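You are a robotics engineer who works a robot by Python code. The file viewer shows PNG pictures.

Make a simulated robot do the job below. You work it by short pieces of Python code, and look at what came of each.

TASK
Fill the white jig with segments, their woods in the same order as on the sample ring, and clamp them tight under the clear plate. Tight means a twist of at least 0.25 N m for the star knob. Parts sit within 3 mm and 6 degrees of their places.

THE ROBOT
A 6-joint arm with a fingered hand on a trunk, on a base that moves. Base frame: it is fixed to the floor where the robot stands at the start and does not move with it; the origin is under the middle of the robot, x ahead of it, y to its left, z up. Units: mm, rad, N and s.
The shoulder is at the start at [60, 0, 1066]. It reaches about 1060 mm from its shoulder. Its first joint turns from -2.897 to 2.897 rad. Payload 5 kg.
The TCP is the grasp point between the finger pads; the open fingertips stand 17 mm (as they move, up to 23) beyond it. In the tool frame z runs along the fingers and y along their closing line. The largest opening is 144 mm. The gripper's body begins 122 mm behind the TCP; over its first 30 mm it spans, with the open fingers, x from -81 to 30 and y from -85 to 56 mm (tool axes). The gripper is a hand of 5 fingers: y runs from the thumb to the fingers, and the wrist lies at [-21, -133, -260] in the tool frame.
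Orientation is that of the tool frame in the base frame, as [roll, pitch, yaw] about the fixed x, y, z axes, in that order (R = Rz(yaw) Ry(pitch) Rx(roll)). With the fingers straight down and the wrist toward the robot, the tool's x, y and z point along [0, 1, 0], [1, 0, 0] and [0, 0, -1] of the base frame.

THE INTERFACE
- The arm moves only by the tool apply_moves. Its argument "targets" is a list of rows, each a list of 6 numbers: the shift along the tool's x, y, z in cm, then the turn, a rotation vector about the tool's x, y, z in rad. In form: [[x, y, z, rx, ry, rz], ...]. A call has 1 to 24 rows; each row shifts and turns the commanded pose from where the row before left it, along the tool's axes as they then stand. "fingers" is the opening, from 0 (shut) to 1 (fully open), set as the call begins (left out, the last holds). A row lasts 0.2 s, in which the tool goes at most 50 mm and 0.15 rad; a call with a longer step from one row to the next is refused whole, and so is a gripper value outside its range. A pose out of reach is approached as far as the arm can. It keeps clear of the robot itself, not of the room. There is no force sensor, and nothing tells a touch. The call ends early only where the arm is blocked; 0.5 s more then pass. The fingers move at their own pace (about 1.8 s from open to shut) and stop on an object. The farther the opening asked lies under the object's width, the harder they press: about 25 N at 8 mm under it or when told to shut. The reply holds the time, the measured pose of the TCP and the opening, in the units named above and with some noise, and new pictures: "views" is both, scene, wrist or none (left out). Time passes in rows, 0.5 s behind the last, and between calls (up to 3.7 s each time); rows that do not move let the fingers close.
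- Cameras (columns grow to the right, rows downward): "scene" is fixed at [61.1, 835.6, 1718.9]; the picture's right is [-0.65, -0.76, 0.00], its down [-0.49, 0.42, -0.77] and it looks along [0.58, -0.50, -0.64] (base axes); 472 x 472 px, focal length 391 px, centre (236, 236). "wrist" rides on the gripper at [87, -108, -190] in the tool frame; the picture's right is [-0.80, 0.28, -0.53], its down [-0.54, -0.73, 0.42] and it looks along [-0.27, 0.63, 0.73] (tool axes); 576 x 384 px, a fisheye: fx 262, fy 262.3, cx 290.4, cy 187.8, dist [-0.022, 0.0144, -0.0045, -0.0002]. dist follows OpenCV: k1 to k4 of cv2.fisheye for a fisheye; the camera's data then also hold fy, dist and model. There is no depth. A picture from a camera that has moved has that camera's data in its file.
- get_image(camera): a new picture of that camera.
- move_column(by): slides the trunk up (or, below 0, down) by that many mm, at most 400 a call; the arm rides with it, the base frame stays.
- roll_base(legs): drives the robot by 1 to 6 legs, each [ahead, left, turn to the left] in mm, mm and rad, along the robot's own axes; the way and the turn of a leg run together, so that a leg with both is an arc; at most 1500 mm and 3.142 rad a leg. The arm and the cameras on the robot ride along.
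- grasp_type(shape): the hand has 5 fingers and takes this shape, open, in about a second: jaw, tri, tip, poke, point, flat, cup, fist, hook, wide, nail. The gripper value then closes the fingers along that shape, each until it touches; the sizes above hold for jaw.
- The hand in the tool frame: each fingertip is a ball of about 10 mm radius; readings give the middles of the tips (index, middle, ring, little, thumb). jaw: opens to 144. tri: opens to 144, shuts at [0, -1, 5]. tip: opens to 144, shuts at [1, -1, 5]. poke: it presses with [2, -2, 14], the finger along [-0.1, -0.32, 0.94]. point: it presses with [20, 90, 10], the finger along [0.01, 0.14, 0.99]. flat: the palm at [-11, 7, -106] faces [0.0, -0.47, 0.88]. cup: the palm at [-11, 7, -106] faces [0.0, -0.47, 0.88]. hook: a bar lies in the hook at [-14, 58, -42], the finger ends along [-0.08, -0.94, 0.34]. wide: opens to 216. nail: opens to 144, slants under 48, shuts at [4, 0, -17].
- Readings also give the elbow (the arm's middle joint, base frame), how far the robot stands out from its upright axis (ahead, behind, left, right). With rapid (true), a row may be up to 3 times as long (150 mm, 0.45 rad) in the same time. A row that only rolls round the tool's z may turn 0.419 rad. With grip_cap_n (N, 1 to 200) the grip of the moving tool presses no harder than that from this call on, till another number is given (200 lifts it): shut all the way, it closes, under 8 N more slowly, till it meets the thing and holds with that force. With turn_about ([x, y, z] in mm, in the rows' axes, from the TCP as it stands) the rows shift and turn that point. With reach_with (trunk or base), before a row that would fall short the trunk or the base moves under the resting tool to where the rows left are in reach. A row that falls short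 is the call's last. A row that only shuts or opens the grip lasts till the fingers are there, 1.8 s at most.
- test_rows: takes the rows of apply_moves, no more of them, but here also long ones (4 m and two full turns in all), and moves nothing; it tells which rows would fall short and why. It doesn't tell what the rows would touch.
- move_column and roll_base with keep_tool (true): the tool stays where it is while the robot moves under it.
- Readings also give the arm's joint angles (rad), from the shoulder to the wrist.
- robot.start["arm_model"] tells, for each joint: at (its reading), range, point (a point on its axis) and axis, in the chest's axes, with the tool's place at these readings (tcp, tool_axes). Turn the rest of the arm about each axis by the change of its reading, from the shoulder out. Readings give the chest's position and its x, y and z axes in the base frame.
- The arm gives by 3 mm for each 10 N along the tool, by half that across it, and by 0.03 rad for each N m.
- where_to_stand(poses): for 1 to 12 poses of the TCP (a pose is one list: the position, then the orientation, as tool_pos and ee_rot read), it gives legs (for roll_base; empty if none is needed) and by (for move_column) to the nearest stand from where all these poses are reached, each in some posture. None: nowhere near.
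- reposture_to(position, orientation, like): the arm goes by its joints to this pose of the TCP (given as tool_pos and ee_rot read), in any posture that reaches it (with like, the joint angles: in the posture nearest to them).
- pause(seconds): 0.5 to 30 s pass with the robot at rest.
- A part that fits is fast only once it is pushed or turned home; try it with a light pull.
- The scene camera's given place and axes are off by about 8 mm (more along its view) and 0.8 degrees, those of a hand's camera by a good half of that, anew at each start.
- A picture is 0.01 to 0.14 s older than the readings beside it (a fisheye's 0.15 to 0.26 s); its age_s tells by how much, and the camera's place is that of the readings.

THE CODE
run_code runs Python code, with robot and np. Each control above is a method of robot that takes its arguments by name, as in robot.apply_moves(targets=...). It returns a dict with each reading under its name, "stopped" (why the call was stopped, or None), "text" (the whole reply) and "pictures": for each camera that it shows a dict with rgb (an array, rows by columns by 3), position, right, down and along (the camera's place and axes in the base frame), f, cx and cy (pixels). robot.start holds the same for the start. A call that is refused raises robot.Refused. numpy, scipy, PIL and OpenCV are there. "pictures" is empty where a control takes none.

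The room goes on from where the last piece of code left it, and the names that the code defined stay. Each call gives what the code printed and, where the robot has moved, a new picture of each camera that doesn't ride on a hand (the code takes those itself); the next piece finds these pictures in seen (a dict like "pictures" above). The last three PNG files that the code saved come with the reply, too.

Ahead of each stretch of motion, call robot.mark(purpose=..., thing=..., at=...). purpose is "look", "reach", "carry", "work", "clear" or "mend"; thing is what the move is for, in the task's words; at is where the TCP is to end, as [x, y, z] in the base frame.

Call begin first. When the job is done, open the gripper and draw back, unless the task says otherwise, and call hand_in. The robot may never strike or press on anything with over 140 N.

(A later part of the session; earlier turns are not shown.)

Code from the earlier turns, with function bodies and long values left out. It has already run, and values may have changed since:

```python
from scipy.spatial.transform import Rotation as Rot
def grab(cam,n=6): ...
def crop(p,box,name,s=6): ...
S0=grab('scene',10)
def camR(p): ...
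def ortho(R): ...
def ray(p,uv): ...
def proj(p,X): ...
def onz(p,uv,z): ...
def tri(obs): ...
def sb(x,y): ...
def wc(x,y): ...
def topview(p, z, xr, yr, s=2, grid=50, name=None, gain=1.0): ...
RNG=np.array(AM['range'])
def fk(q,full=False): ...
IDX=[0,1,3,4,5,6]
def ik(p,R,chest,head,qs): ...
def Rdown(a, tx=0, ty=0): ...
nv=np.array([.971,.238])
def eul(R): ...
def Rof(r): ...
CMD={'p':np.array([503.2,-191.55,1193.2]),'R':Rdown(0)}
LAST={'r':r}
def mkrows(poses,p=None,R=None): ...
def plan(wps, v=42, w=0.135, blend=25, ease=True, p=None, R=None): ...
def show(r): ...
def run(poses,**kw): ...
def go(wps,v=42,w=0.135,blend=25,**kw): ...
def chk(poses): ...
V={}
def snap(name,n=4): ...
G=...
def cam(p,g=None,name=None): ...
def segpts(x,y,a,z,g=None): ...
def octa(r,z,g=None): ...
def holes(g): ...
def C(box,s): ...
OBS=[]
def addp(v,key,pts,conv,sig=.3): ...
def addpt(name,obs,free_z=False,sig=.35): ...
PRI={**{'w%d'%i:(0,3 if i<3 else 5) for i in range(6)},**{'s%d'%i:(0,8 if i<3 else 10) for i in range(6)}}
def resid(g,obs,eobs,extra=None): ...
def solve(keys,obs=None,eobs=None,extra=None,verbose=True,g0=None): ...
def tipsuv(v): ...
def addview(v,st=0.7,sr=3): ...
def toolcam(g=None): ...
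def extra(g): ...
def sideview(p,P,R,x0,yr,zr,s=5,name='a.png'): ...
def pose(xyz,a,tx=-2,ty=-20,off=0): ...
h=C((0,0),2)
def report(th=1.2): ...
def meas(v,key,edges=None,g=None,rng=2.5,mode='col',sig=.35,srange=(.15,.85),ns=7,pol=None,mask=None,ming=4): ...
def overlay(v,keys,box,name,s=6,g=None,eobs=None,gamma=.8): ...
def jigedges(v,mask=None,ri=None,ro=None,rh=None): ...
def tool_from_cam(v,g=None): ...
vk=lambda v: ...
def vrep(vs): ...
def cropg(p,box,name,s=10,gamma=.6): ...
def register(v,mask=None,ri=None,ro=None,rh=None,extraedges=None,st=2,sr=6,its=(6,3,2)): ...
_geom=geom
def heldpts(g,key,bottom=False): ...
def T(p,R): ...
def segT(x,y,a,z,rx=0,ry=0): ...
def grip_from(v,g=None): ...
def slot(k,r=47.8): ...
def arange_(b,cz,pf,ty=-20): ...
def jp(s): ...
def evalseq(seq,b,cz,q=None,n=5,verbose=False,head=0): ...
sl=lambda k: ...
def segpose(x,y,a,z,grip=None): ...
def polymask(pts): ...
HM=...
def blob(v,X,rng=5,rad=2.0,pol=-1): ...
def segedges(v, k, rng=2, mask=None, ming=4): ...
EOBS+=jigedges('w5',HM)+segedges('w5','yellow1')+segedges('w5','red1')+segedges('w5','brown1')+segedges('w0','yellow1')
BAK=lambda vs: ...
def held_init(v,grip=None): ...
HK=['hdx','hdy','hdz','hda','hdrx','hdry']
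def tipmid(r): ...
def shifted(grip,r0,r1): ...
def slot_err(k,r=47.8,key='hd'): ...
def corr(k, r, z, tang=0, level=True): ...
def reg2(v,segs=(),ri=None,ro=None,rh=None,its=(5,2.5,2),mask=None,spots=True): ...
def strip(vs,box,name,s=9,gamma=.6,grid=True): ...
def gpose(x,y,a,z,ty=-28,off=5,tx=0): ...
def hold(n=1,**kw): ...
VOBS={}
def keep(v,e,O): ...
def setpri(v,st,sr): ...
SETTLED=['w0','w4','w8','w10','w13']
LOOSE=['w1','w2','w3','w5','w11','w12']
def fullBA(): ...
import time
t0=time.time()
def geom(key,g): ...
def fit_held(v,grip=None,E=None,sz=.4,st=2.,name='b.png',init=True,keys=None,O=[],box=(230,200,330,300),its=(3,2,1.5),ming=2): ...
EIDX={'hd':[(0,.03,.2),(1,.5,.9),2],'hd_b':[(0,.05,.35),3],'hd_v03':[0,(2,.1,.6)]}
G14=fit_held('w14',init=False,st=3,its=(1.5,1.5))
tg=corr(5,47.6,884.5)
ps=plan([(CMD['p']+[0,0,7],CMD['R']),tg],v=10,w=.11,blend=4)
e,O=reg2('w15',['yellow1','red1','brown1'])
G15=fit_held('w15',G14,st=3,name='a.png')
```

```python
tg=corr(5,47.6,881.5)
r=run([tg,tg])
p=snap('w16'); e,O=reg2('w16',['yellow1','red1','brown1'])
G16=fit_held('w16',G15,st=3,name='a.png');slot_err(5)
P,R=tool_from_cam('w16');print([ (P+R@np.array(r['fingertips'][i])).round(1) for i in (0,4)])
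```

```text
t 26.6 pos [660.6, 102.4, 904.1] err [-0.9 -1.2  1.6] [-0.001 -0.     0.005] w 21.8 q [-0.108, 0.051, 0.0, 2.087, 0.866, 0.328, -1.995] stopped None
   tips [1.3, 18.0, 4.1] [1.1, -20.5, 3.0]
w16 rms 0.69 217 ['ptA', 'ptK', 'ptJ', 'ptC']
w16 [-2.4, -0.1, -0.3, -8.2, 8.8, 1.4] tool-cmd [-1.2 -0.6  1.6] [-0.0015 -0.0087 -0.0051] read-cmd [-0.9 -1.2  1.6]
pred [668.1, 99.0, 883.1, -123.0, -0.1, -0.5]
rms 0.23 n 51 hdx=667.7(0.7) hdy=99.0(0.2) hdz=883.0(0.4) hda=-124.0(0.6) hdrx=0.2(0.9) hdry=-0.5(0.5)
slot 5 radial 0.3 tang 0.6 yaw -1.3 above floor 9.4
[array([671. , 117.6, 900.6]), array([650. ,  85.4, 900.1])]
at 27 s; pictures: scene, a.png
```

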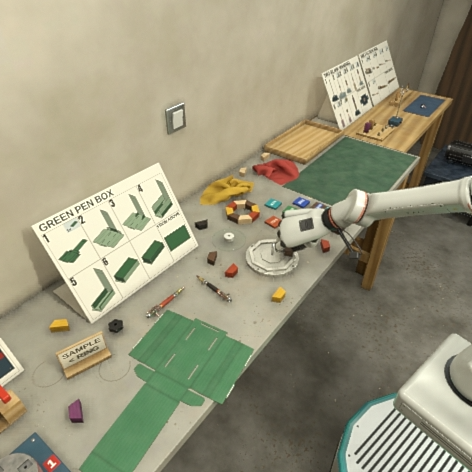

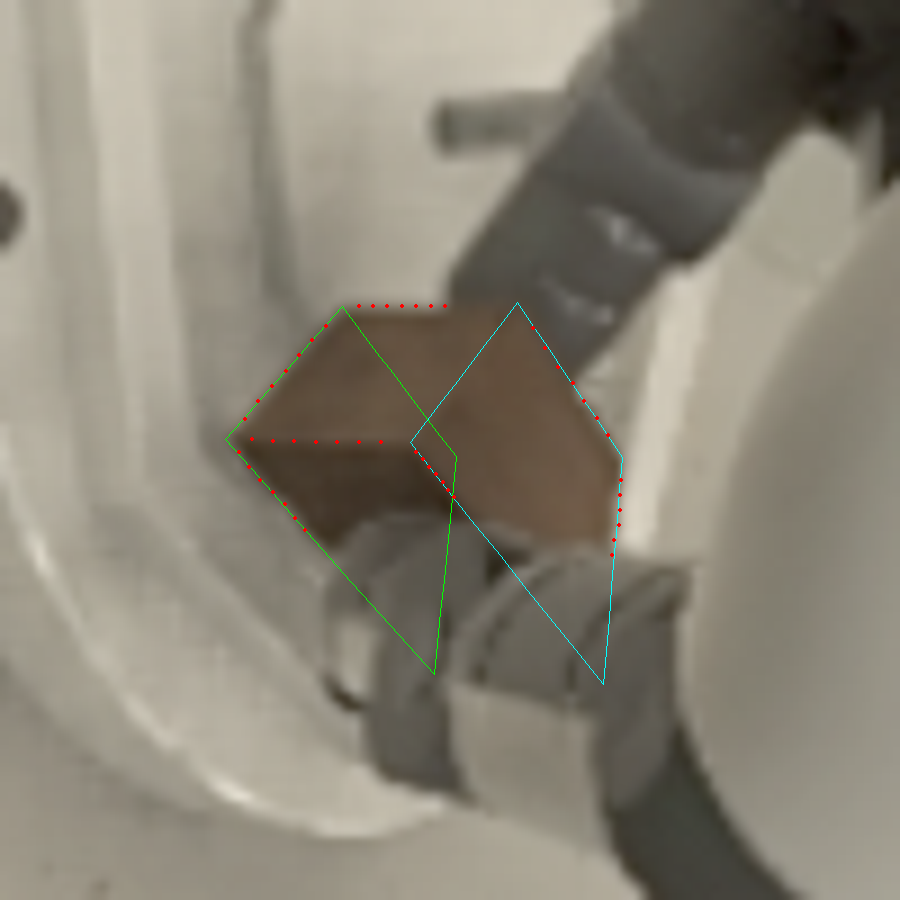

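```python
G['hdz']-=1.3;G['hda']+=.3
t2=corr(5,47.6,G['zf']+1.5)
r=run([((CMD['p']+t2[0])/2,t2[1]),t2]);hold()
p=snap('w17'); e,O=reg2('w17',['yellow1','red1','brown1'])
EIN={'hd':[(0,.03,.2),(1,.5,.9),2],'hd_b':[(3,.1,.5)],'hd_v03':[(0,.1,.6),(2,.1,.6)]}
G17=fit_held('w17',G16,E=EIN,st=2,name='a.png',its=(2,1.5));slot_err(5)
P,R=tool_from_cam('w17');print([ (P+R@np.array(r['fingertips'][i])).round(1) for i in (0,4)])
```

```text
t 27.5 pos [661.2, 103.0, 898.1] err [-0.1 -1.2  2.2] [-0.001 -0.001  0.003] w 21.7 q [-0.105, 0.065, 0.0, 2.082, 0.876, 0.344, -2.026] stopped None
   tips [1.3, 18.0, 4.1] [0.2, -20.4, 3.0]
t 27.8 pos [661.1, 103.0, 898.0] err [-0.2 -1.2  2.1] [-0.     0.001  0.003] w 21.8 q [-0.105, 0.065, 0.0, 2.082, 0.874, 0.344, -2.026] stopped None
   tips [1.3, 18.0, 4.1] [-0.6, -19.8, 3.3]
w17 rms 0.65 208 ['ptA', 'ptK', 'ptJ', 'ptC']
w17 [-0.9, -0.8, 0.4, -0.4, 3.7, 0.3] tool-cmd [ 0.  -0.3  2. ] [-0.0007 -0.0024  0.0002] read-cmd [-0.2 -1.2  2.1]
pred [668.7, 100.2, 876.8, -122.7, 0.0, 0.4]
rms 0.56 n 44 hdx=668.7(0.7) hdy=100.5(0.2) hdz=876.8(0.4) hda=-120.1(0.7) hdrx=0.0(1.0) hdry=3.8(0.5)
slot 5 radial -1.4 tang 0.6 yaw 2.5 above floor 3.2
[array([671.6, 118.9, 894.3]), array([652. ,  85.9, 894.7])]
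at 28 s; pictures: scene, a.png
```

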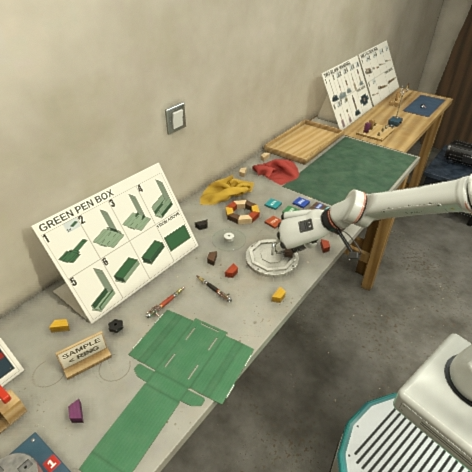

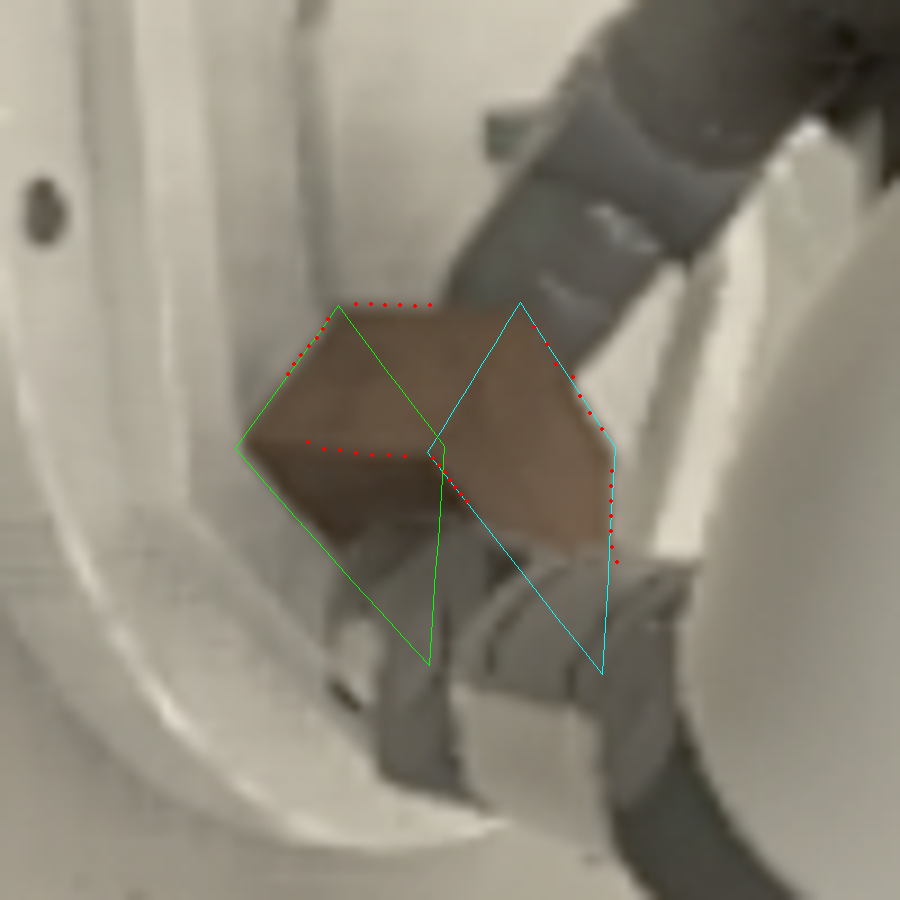

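```python
def nt(k): a=np.radians(G['ja']+45*k); return np.array([np.cos(a),np.sin(a),0]),np.array([-np.sin(a),np.cos(a),0])
n_,t_=nt(5)
p1=CMD['p']+n_*1.4-t_*.3+[0,0,.6]
r=run([(p1,CMD['R']),(p1+[0,0,-2.2],CMD['R'])]);hold()
p=snap('w18'); e,O=reg2('w18',['yellow1','red1','brown1'])
G18=fit_held('w18',G17,E=EIN,st=3,name='a.png',its=(2,1.5));slot_err(5)
```

```text
t 28.7 pos [660.0, 102.7, 898.6] err [-0.3 -0.5  4.3] [0.001 0.    0.001] w 21.9 q [-0.101, 0.066, 0.0, 2.084, 0.892, 0.342, -2.042] stopped None
   tips [1.2, 19.3, 4.9] [-0.6, -19.8, 3.3]
t 29.1 pos [660.0, 102.5, 898.6] err [-0.3 -0.7  4.3] [0.001 0.    0.001] w 21.6 q [-0.101, 0.066, 0.0, 2.084, 0.892, 0.342, -2.042] stopped None
   tips [1.2, 19.3, 4.9] [-0.6, -19.8, 3.3]
w18 rms 0.69 210 ['ptA', 'ptK', 'ptJ', 'ptC']
w18 [-1.3, 0.4, 0.0, -1.1, 1.9, 0.6] tool-cmd [ 0.7 -0.5  2.4] [ 0.0008 -0.003  -0.002 ] read-cmd [-0.3 -0.7  4.3]
pred [668.3, 99.2, 875.6, -120.3, 0.1, 3.8]
rms 0.33 n 45 hdx=668.9(0.7) hdy=99.8(0.2) hdz=875.6(0.4) hda=-121.0(0.6) hdrx=1.0(0.9) hdry=6.4(0.5)
slot 5 radial -1.0 tang 1.1 yaw 1.7 above floor 2.0
at 29 s; pictures: scene, a.png
```

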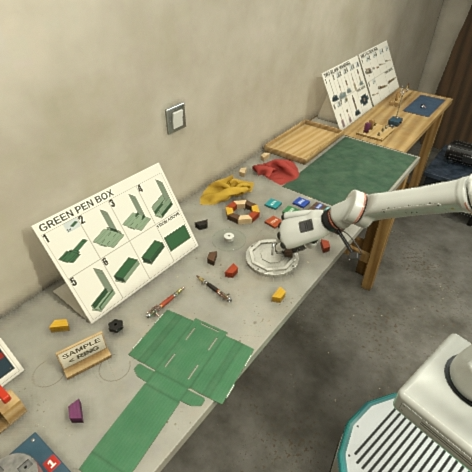

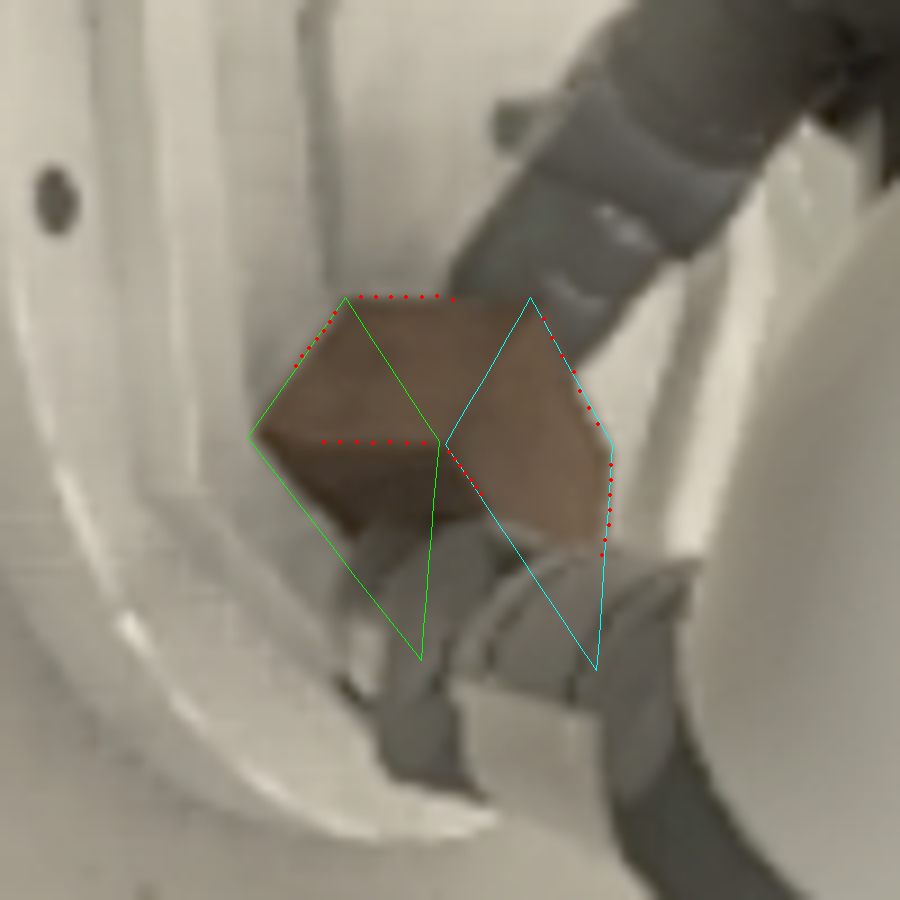

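```python
overlay('w18',['ri','ro','rh','hd_b'],(230,200,330,300),'a.png',10,gamma=.6)
for v in('w16','w17','w18'):
    p=cam(V[v],G,v); 
    uv={'w16':(226,439),'w17':(237,447),'w18':(248,437)}[v]; uv=C((230,200),9)(*uv)
    X=onz(p,uv,G['zr']); d=X-octa(G['ri'],G['zr'])[5]; print(v,'corner at rim height vs rim corner: radial',(d@n_).round(1),'tang',(d@t_).round(1))
S5=grab('scene',10);cropg(S5,(260,225,315,275),'b.png',18,.8)
```

```text
w16 corner at rim height vs rim corner: radial -3.4 tang 4.4
w17 corner at rim height vs rim corner: radial -0.2 tang -0.2
w18 corner at rim height vs rim corner: radial 0.1 tang -0.3
at 29 s; pictures: a.png, b.png
```

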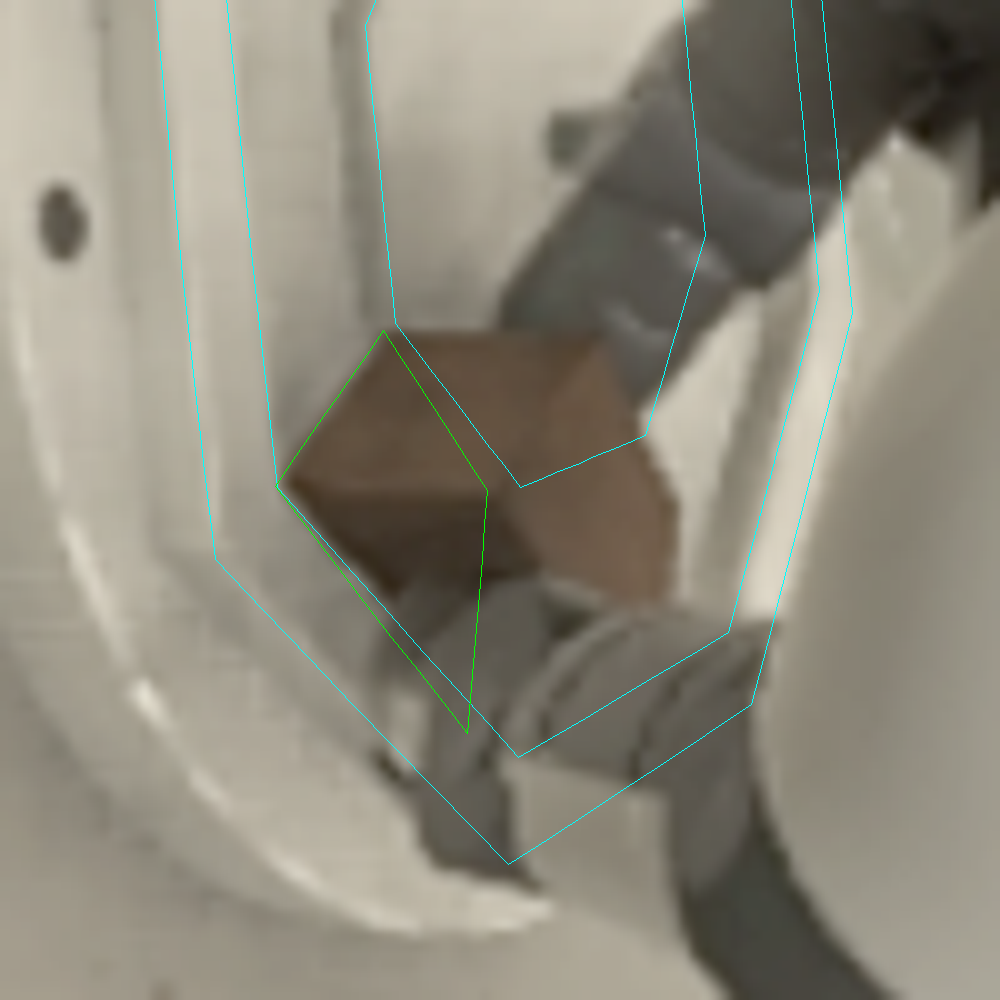

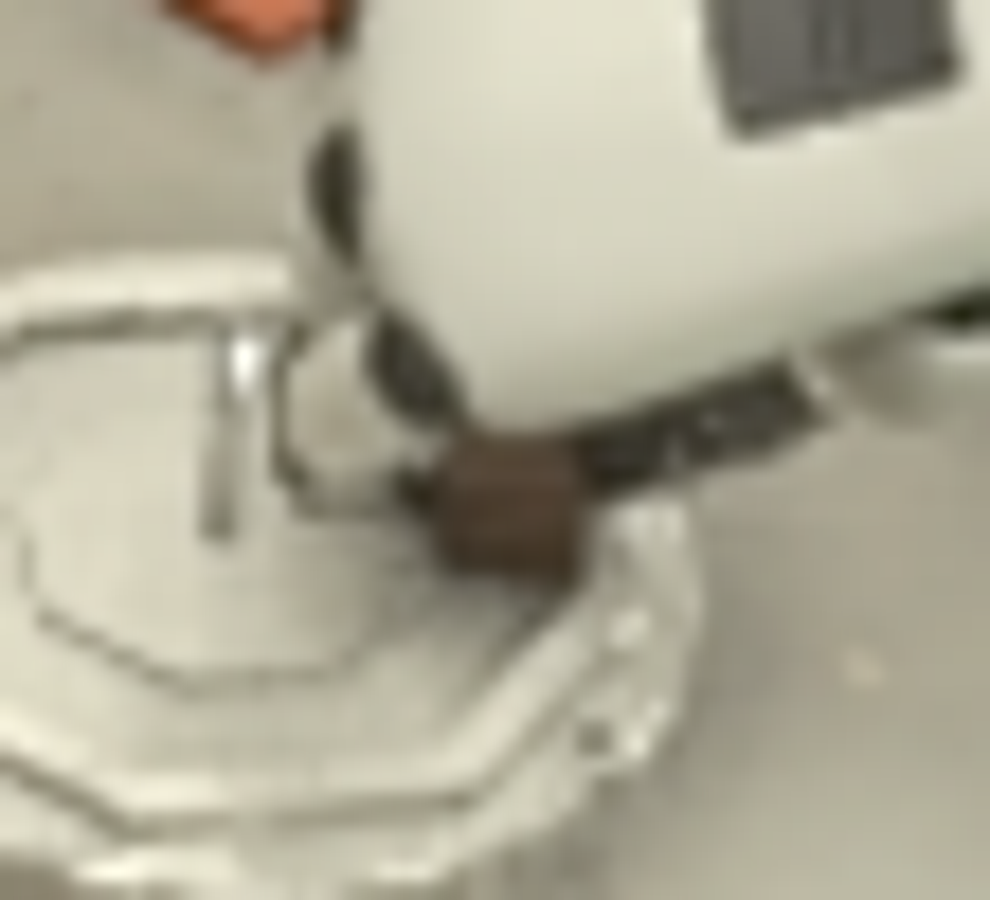

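```python
p1=CMD['p']-n_*1.5+t_*1.5+[0,0,2.2]
r=run([(CMD['p']+[0,0,2.2]-n_*.5+t_*.5,CMD['R']),(p1,CMD['R']),(p1+[0,0,-3.0],CMD['R'])]);hold()
p=snap('w19'); e,O=reg2('w19',['yellow1','red1','brown1'])
def along_ray(grip,d):
    M=grip.copy(); u=toolcam()['position']-M[:3,3]; M[:3,3]+=u/np.linalg.norm(u)*d; return M
G19=fit_held('w19',along_ray(G18,3),E=EIN,st=4,name='a.png',its=(3,2,1.5));slot_err(5)
overlay('w19',['ri','ro','rh','hd_b'],(230,200,330,300),'b.png',10,gamma=.6)
```

```text
t 30.0 pos [659.6, 102.2, 896.4] err [-2.8 -1.5  2.9] [-0.001  0.003 -0.   ] w 22.1 q [-0.103, 0.07, 0.0, 2.082, 0.887, 0.339, -2.037] stopped None
   tips [1.2, 19.3, 4.9] [1.2, -19.7, 3.4]
t 30.3 pos [659.4, 102.3, 896.2] err [-3.  -1.4  2.7] [-0.001  0.003 -0.   ] w 22.1 q [-0.105, 0.07, 0.0, 2.082, 0.885, 0.337, -2.035] stopped None
   tips [1.2, 19.3, 4.9] [1.2, -19.7, 3.4]
w19 rms 0.65 209 ['ptA', 'ptK', 'ptJ', 'ptC']
w19 [-0.8, -0.0, 0.4, -0.4, 0.9, 0.8] tool-cmd [-1.  -0.5  1.7] [-0.0024 -0.001  -0.002 ] read-cmd [-3.  -1.4  2.7]
pred [666.6, 100.3, 875.6, -121.0, 0.8, 6.5]
rms 0.46 n 43 hdx=665.8(0.7) hdy=99.6(0.2) hdz=875.6(0.4) hda=-122.6(0.6) hdrx=2.4(1.1) hdry=3.1(0.5)
slot 5 radial 0.8 tang -1.4 yaw 0.1 above floor 2.0
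at 30 s; pictures: scene, a.png, b.png
```

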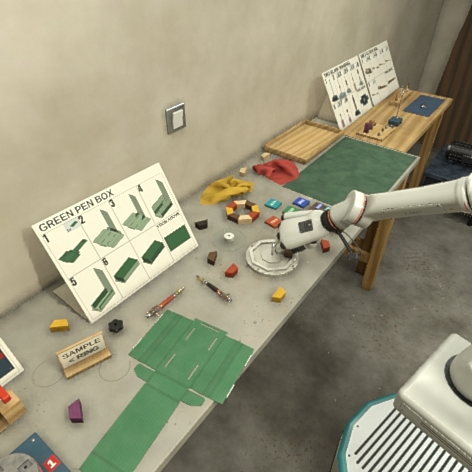

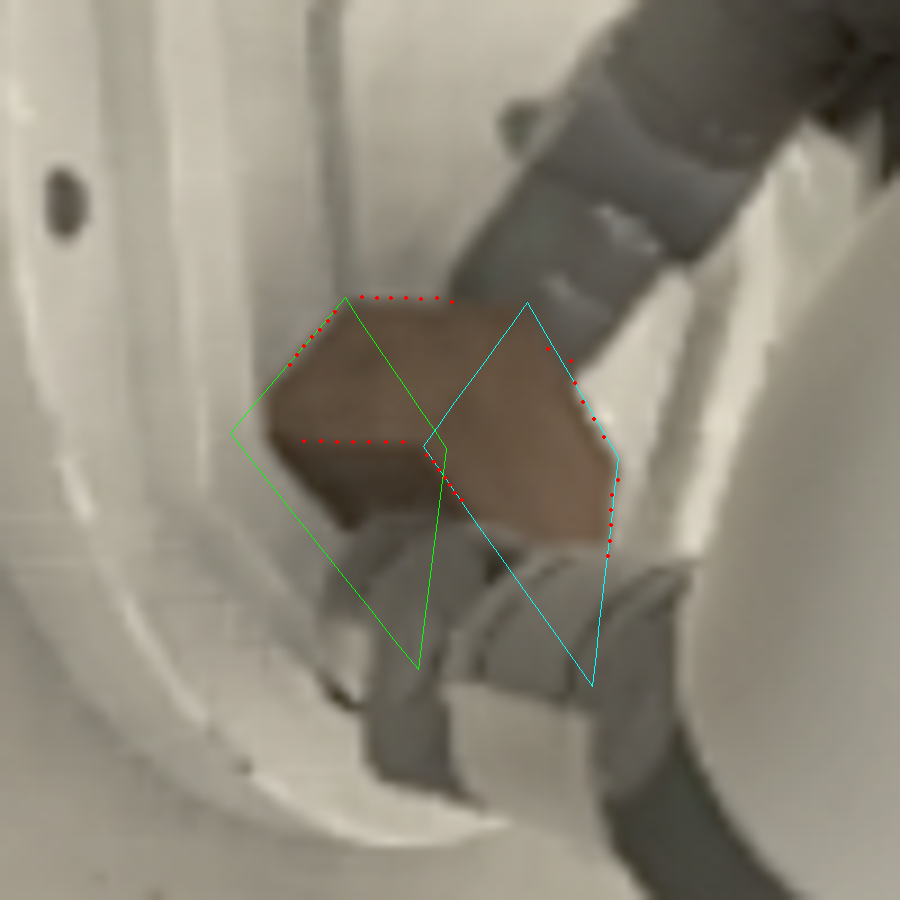

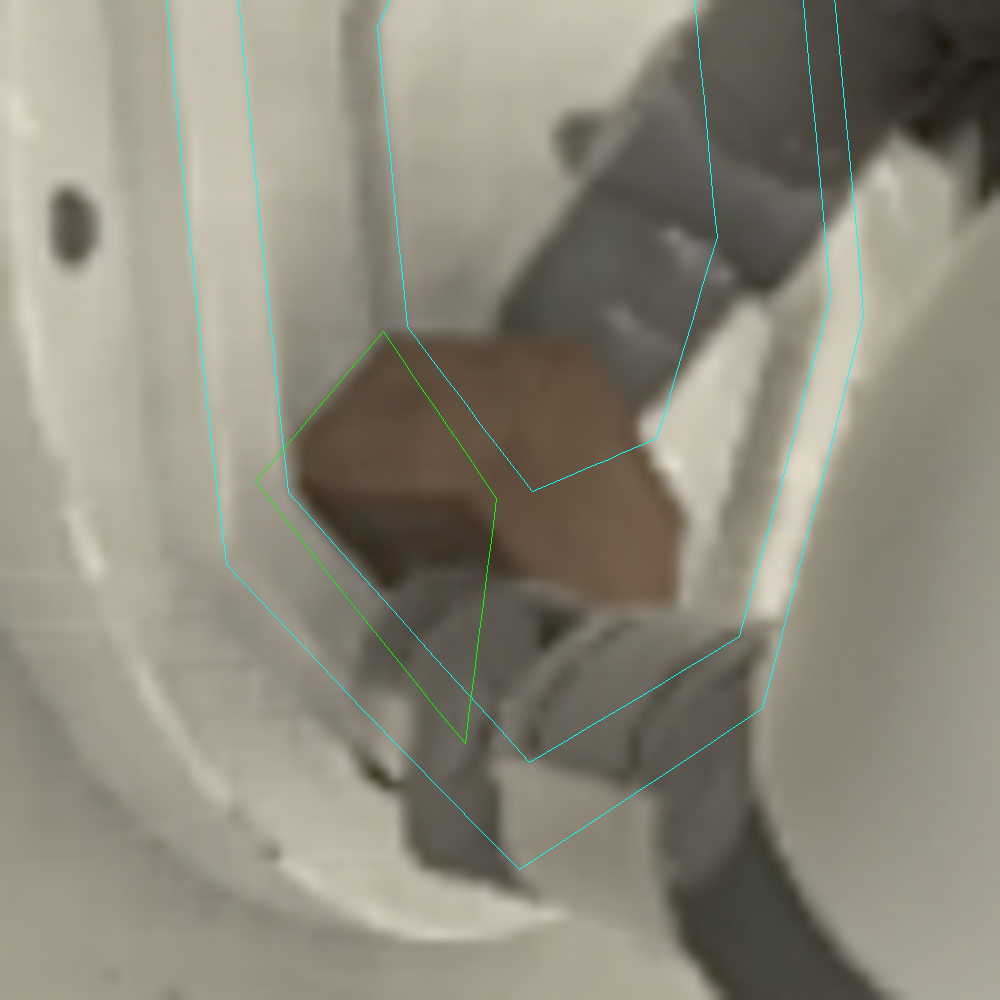

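```python
robot.mark(purpose='clear',thing='brown segment',at=[660,100,975])
r=hold(1,fingers=0.22);hold()
p=snap('w20'); e,O=reg2('w20',['yellow1','red1','brown1'])
G.update(hdz=G['zf'],hdrx=0.,hdry=0.);G['hdx'],G['hdy'],G['hda']=slot(5)
fit_held('w20',E={'hd':[(0,.03,.4),(1,.4,.9),2],'hd_b':[(3,.1,.5)],'hd_v03':[(0,.1,.6),(2,.1,.6)]},init=False,keys=['hdx','hdy','hda'],name='a.png');slot_err(5)
```

```text
t 31.8 pos [661.4, 102.8, 895.9] err [-1.  -0.9  2.4] [-0.001  0.003  0.002] w 32.3 q [-0.105, 0.072, 0.0, 2.082, 0.894, 0.339, -2.042] stopped None
   tips [-0.4, 24.7, 4.9] [0.1, -25.8, 3.6]
t 32.5 pos [661.4, 102.7, 895.9] err [-1.  -1.   2.4] [-0.001  0.001  0.   ] w 32.3 q [-0.105, 0.072, 0.0, 2.082, 0.894, 0.339, -2.044] stopped None
   tips [0.7, 24.0, 6.0] [0.9, -26.4, 4.0]
w20 rms 0.65 208 ['ptA', 'ptK', 'ptJ', 'ptC']
w20 [-1.1, 1.3, -0.8, -1.2, 2.4, 0.8] tool-cmd [-0.7  0.1  1.1] [-0.0007 -0.0009 -0.0009] read-cmd [-1.  -1.   2.4]
rms 0.57 n 45 hdx=667.5(0.2) hdy=100.3(0.2) hda=237.7(0.5)
slot 5 radial -0.7 tang -0.3 yaw 0.4 above floor 0.0
at 33 s; pictures: scene, a.png
```

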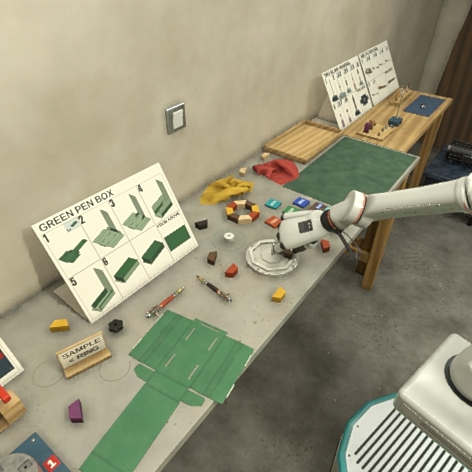

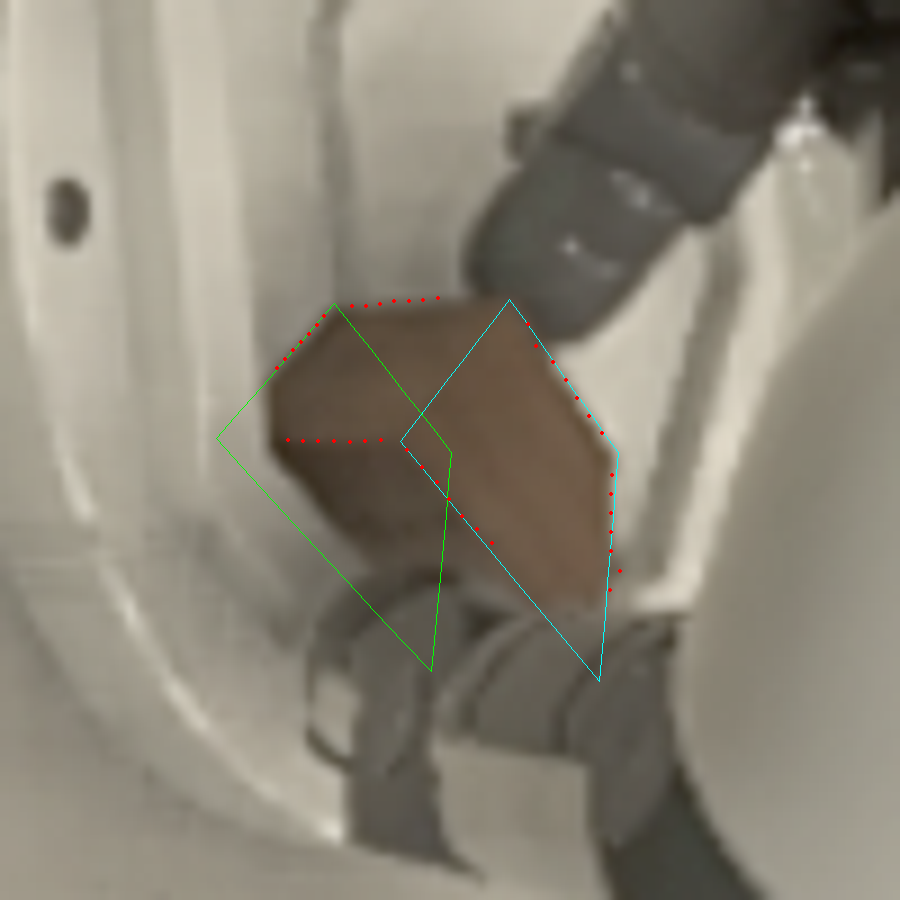

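```python
p0,R0=CMD['p'].copy(),CMD['R'].copy()
ps=[(p0+[0,0,d],R0) for d in(5,14,28,46)]
ps+=plan([gpose(668,90,45,975,off=0)],p=ps[-1][0],R=R0,v=22,ease=False)
r=run(ps);hold()
p=snap('w21'); e,O=reg2('w21',['yellow1','red1','brown1'],ri=[0,1,2,3,4,6,7],ro=[0,1,2,3,4,5,6,7],rh=[0,1,2,3,7]);keep('w21',e,O)
def newin(k,r=47.4): G['in%dx'%k],G['in%dy'%k],G['in%da'%k]=slot(k,r)
def fit_in(vs,k,mask=None,edges=None,its=(2.5,1.5)):
    key='in%d'%k
    for rng in its:
        e=sum([meas(v,key,edges,rng=rng,mask=(HM if mask is None else mask) if V[v].get('model') else None,ming=2.5) for v in vs],[])
        s=solve([key+'x',key+'y',key+'a'],[],e,verbose=False)
    print('rms %.2f n %d'%(np.sqrt(np.mean(s.fun**2)),len(s.fun)),end=' ');slot_err(k,47.4,key);return e
newin(5);e=fit_in(['w21'],5)
overlay('w21',['ri','rh','in5'],(140,130,300,290),'a.png',7,eobs=e)
```

```text
t 34.2 pos [666.7, 90.1, 981.0] err [-1.2 -1.1  2. ] [ 0.008  0.006 -0.003] w 30.7 q [-0.154, 0.016, 0.0, 1.894, -0.012, 0.522, -1.012] stopped None
   tips [-0.7, 25.7, 5.9] [0.4, -27.7, 5.4]
t 34.5 pos [667.0, 89.8, 981.3] err [-0.9 -1.4  2.3] [0.004 0.004 0.001] w 30.7 q [-0.155, 0.016, 0.0, 1.895, -0.016, 0.518, -1.009] stopped None
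   tips [-0.7, 25.7, 5.9] [0.4, -27.7, 5.4]
w21 rms 0.83 270 ['ptA', 'ptK', 'ptJ', 'ptC']
w21 [-0.2, 1.6, -0.6, 0.1, 0.1, 2.7] tool-cmd [-0.3  0.1  0.1] [ 0.0084  0.0024 -0.002 ] read-cmd [-0.9 -1.4  2.3]
rms 0.51 n 28 slot 5 radial -0.6 tang -0.7 yaw 1.4 above floor 0.0
at 35 s; pictures: scene, a.png
```

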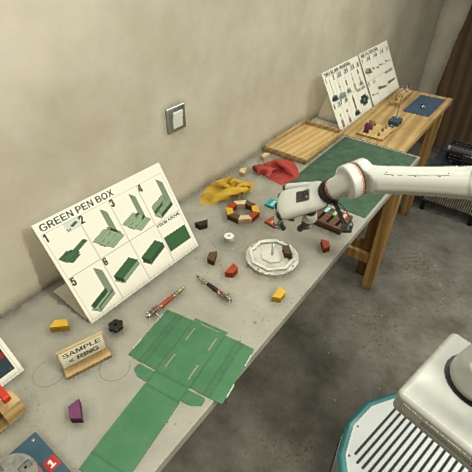

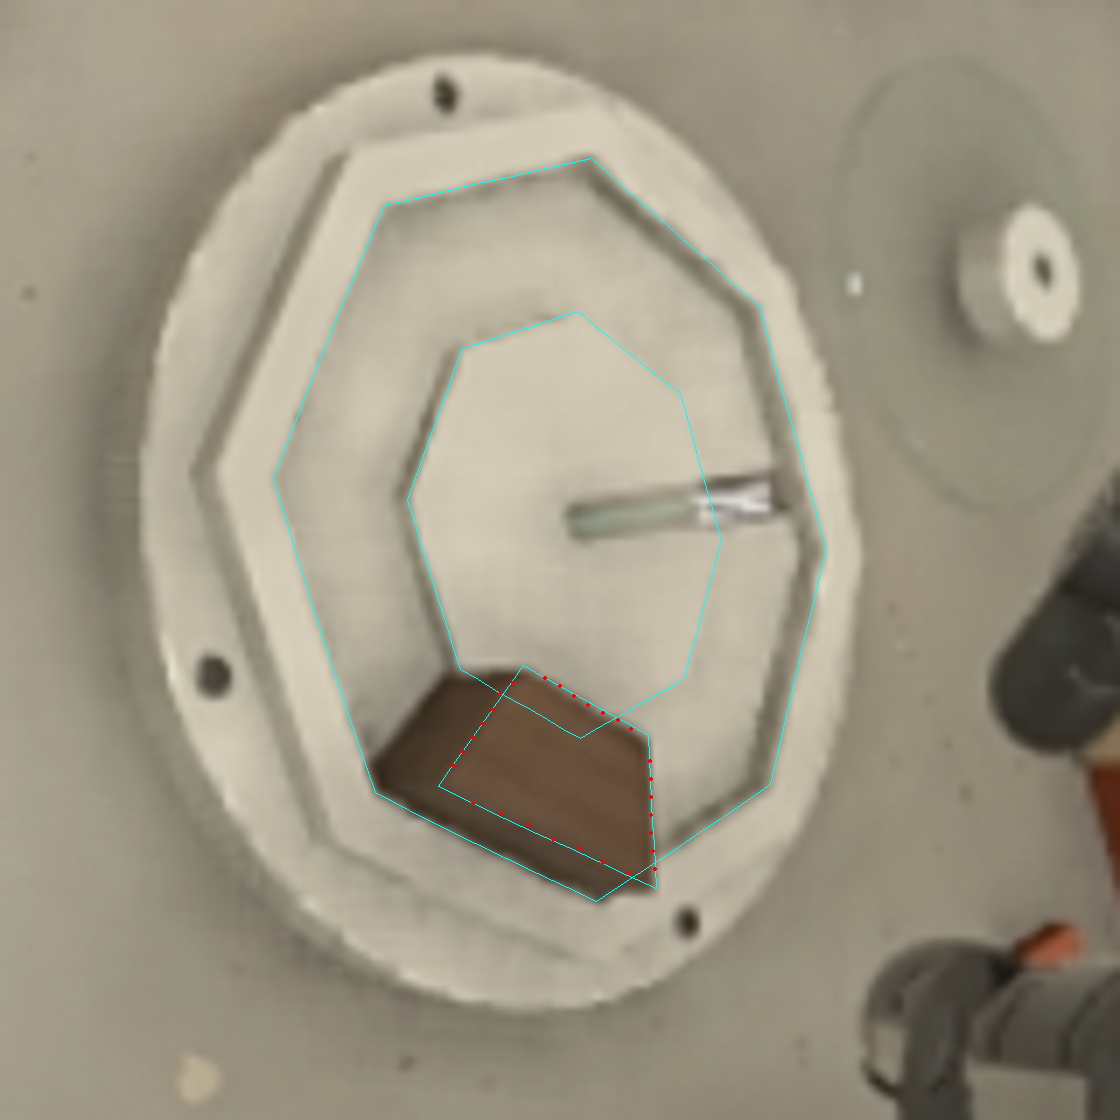

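```python
_pose=pose
def evalseq(seq,b,cz,q=None,n=5,verbose=False,head=0,ty=-28):
    q=np.array([0,.4,0,1.8,-1.2,.8,1.]) if q is None else q; ch=np.r_[b,cz];prev=None;marg=9;m5=9;me=0
    for nm,p_,a in seq:
        pts=[(np.array(p_),a)] if prev is None else [(np.array(prev[0])*(1-s)+np.array(p_)*s+[0,0,70*np.sin(np.pi*s)**.5 if s<1 else 0],prev[1]*(1-s)+a*s) for s in np.linspace(0,1,n+1)[1:]]
        for P,aa in pts:
            q,e=ik(*pose(P,aa,0,ty),ch,head,q); me=max(me,e); m5=min(m5,abs(q[5])); marg=min(marg,np.minimum(q-RNG[:,0],RNG[:,1]-q)[IDX].min(),q[3]-.4)
            if e>3 and not verbose: return -1,nm
        prev=(p_,a)
        if verbose: print('  ',nm,q.round(2),round(e,1))
    return round(float(marg),2),round(float(m5),2),round(float(me),1)
seqR=[('pC1',[1153,-143,876],40),('C k6',sl(6),102.3),('pR1',[723,281,876],16.8),('R k7',sl(7),-32.7),('pY1',[560,241,876],15.7),('Y k0',sl(0),12.3),('pC2',[1195,-308,876],15)]
for b in [(285,-255),(275,-200),(300,-220),(270,-240),(310,-270)]:
    print(b,round(np.dot(b,nv)),[(cz,evalseq(seqR,b,cz,q=np.array([0,.9,0,1,0,.5,-.5]))) for cz in(968,900)])
print(evalseq(seqR,(290,-230),968,q=np.array([0,.9,0,1,0,.5,-.5]),verbose=True))
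```

```text
(285, -255) 216 [(968, (0.25, 0.41, 0.0)), (900, (0.36, 0.62, 0.0))]
(275, -200) 219 [(968, (0.2, 0.48, 0.0)), (900, (0.31, 0.67, 0.0))]
(300, -220) 239 [(968, (0.17, 0.44, 0.0)), (900, (0.28, 0.63, 0.0))]
(270, -240) 205 [(968, (0.27, 0.43, 0.0)), (900, (0.32, 0.63, 0.0))]
(310, -270) 237 [(968, (0.22, 0.4, 0.0)), (900, (0.33, 0.61, 0.0))]
   pC1 [-0.13  0.64  0.    1.3  -0.1   0.49 -0.87] 0.0
   C k6 [-0.55 -0.22  0.    2.36  0.81  0.66 -2.31] 0.0
   pR1 [-1.21  0.56  0.    1.42 -1.27  1.45  0.67] 0.0
   R k7 [-0.99  0.52  0.    1.45 -1.32  2.01  0.84] 0.0
   pY1 [-1.47  0.36  0.    1.72 -1.27  1.6   0.86] 0.0
   Y k0 [-1.09  0.28  0.    1.79 -1.26  1.33  0.76] 0.0
   pC2 [ 0.02  0.81  0.    1.01 -0.54  0.68 -0.39] 0.0
(0.2, 0.43, 0.0)
at 35 s; pictures: none, as the robot has not moved
```

```python
robot.mark(purpose='reach',thing='cream segment',at=[1150,-140,882])
rb=LAST['r']
r=robot.roll_base(legs=[[280,-240,0]]);LAST['r']=r;print(r['text'])
def rebase(r0,r1):
    f=lambda r:T(r['chest position'][:2]+[0],Rot.from_euler('z',np.arctan2(r['chest axes'][0][1],r['chest axes'][0][0])).as_matrix())
    M=f(r1)@np.linalg.inv(f(r0))@T(CMD['p'],CMD['R']); CMD['p'],CMD['R']=M[:3,3],M[:3,:3]
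rebase(rb,r);show(r)
p=snap('w22');addview('w22')
crop(p,(0,0,576,384),'a.png',2)
```

```text
time_s: 37.1
tool_pos: [946.0, -150.0, 980.4]
ee_rot: [-3.137, 0.492, 2.355]
gripper_width: 30.7
shape: tip
fingertips: [[-0.7, 25.7, 5.9], [-12.0, -5.4, -67.5], [-35.6, -9.4, -78.5], [-52.7, -11.2, -88.7], [0.4, -27.7, 5.4]]
joint angles: [-0.157, 0.014, 0.0, 1.897, -0.023, 0.517, -1.004]
elbow: [381.5, -231.9, 1320.8]
trunk travel left (down, up): [-377.0, 213.0]
robot x, y, heading: [279.6, -238.7, -0.002]
stands out: [721.0, 319.0, 319.0, 319.0]
chest position: [280.3, -239.3, 967.9]
chest axes: [[1.0, -0.0014, -0.0009], [0.0014, 1.0, -0.0006], [0.0009, 0.0006, 1.0]]
t 37.1 pos [946.0, -150.0, 980.4] err [-2.  -0.8  1.4] [-0.001  0.001  0.001] w 30.7 q [-0.157, 0.014, 0.0, 1.897, -0.023, 0.517, -1.004] stopped None
   tips [-0.7, 25.7, 5.9] [0.4, -27.7, 5.4]
at 37 s; pictures: scene, a.png
```

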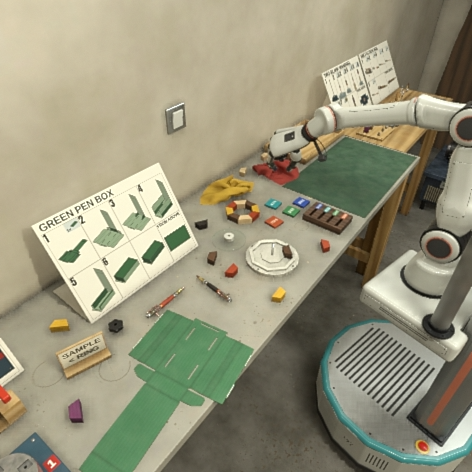

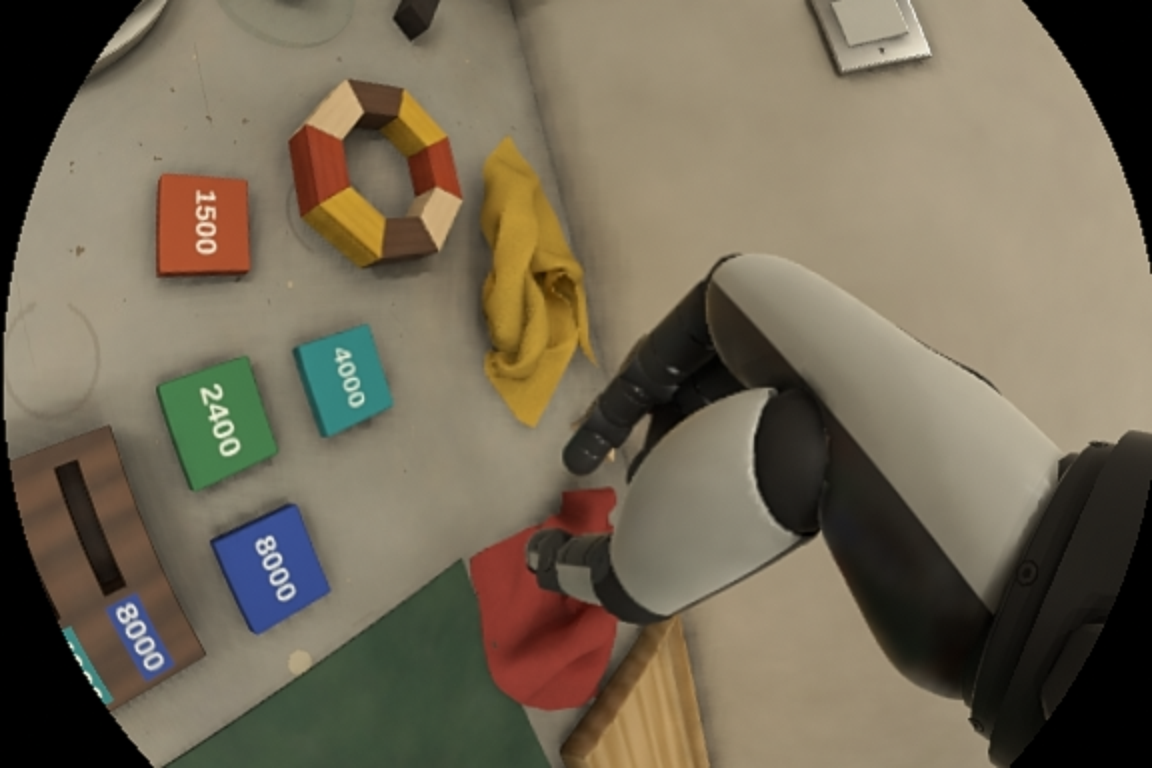

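```python
p=cam(V['w22'])
for uv in[(513,5),(530,80),(548,150),(566,230)]:
    X=onz(p,h(*uv),G['zt']);print(X.round(0),(X[:2]@nv).round(0))
for k in('ptRedT','ptTeal','ptC','ptG','ptMat'): print(k,(proj(p,geom(k,G)[0])*2+.5).round(0))
topview(p,G['zt'],(900,1300),(-400,300),2,name='a.png')
topview(cam(V['w21'],G,'w21'),G['zt'],(800,1300),(-400,600),1.5,name='b.png')
crop(S0,(155,95,200,145),'c.png',15)
```

```text
[1127.  326.  859.] 1172.0
[1143.  223.  859.] 1162.0
[1160.  142.  859.] 1160.0
[1173.   57.  859.] 1153.0
ptRedT [202. 223.]
ptTeal [346. 378.]
ptC [ 76. 249.]
ptG [294. 662.]
ptMat [459. 559.]
at 37 s; pictures: a.png, b.png, c.png
```

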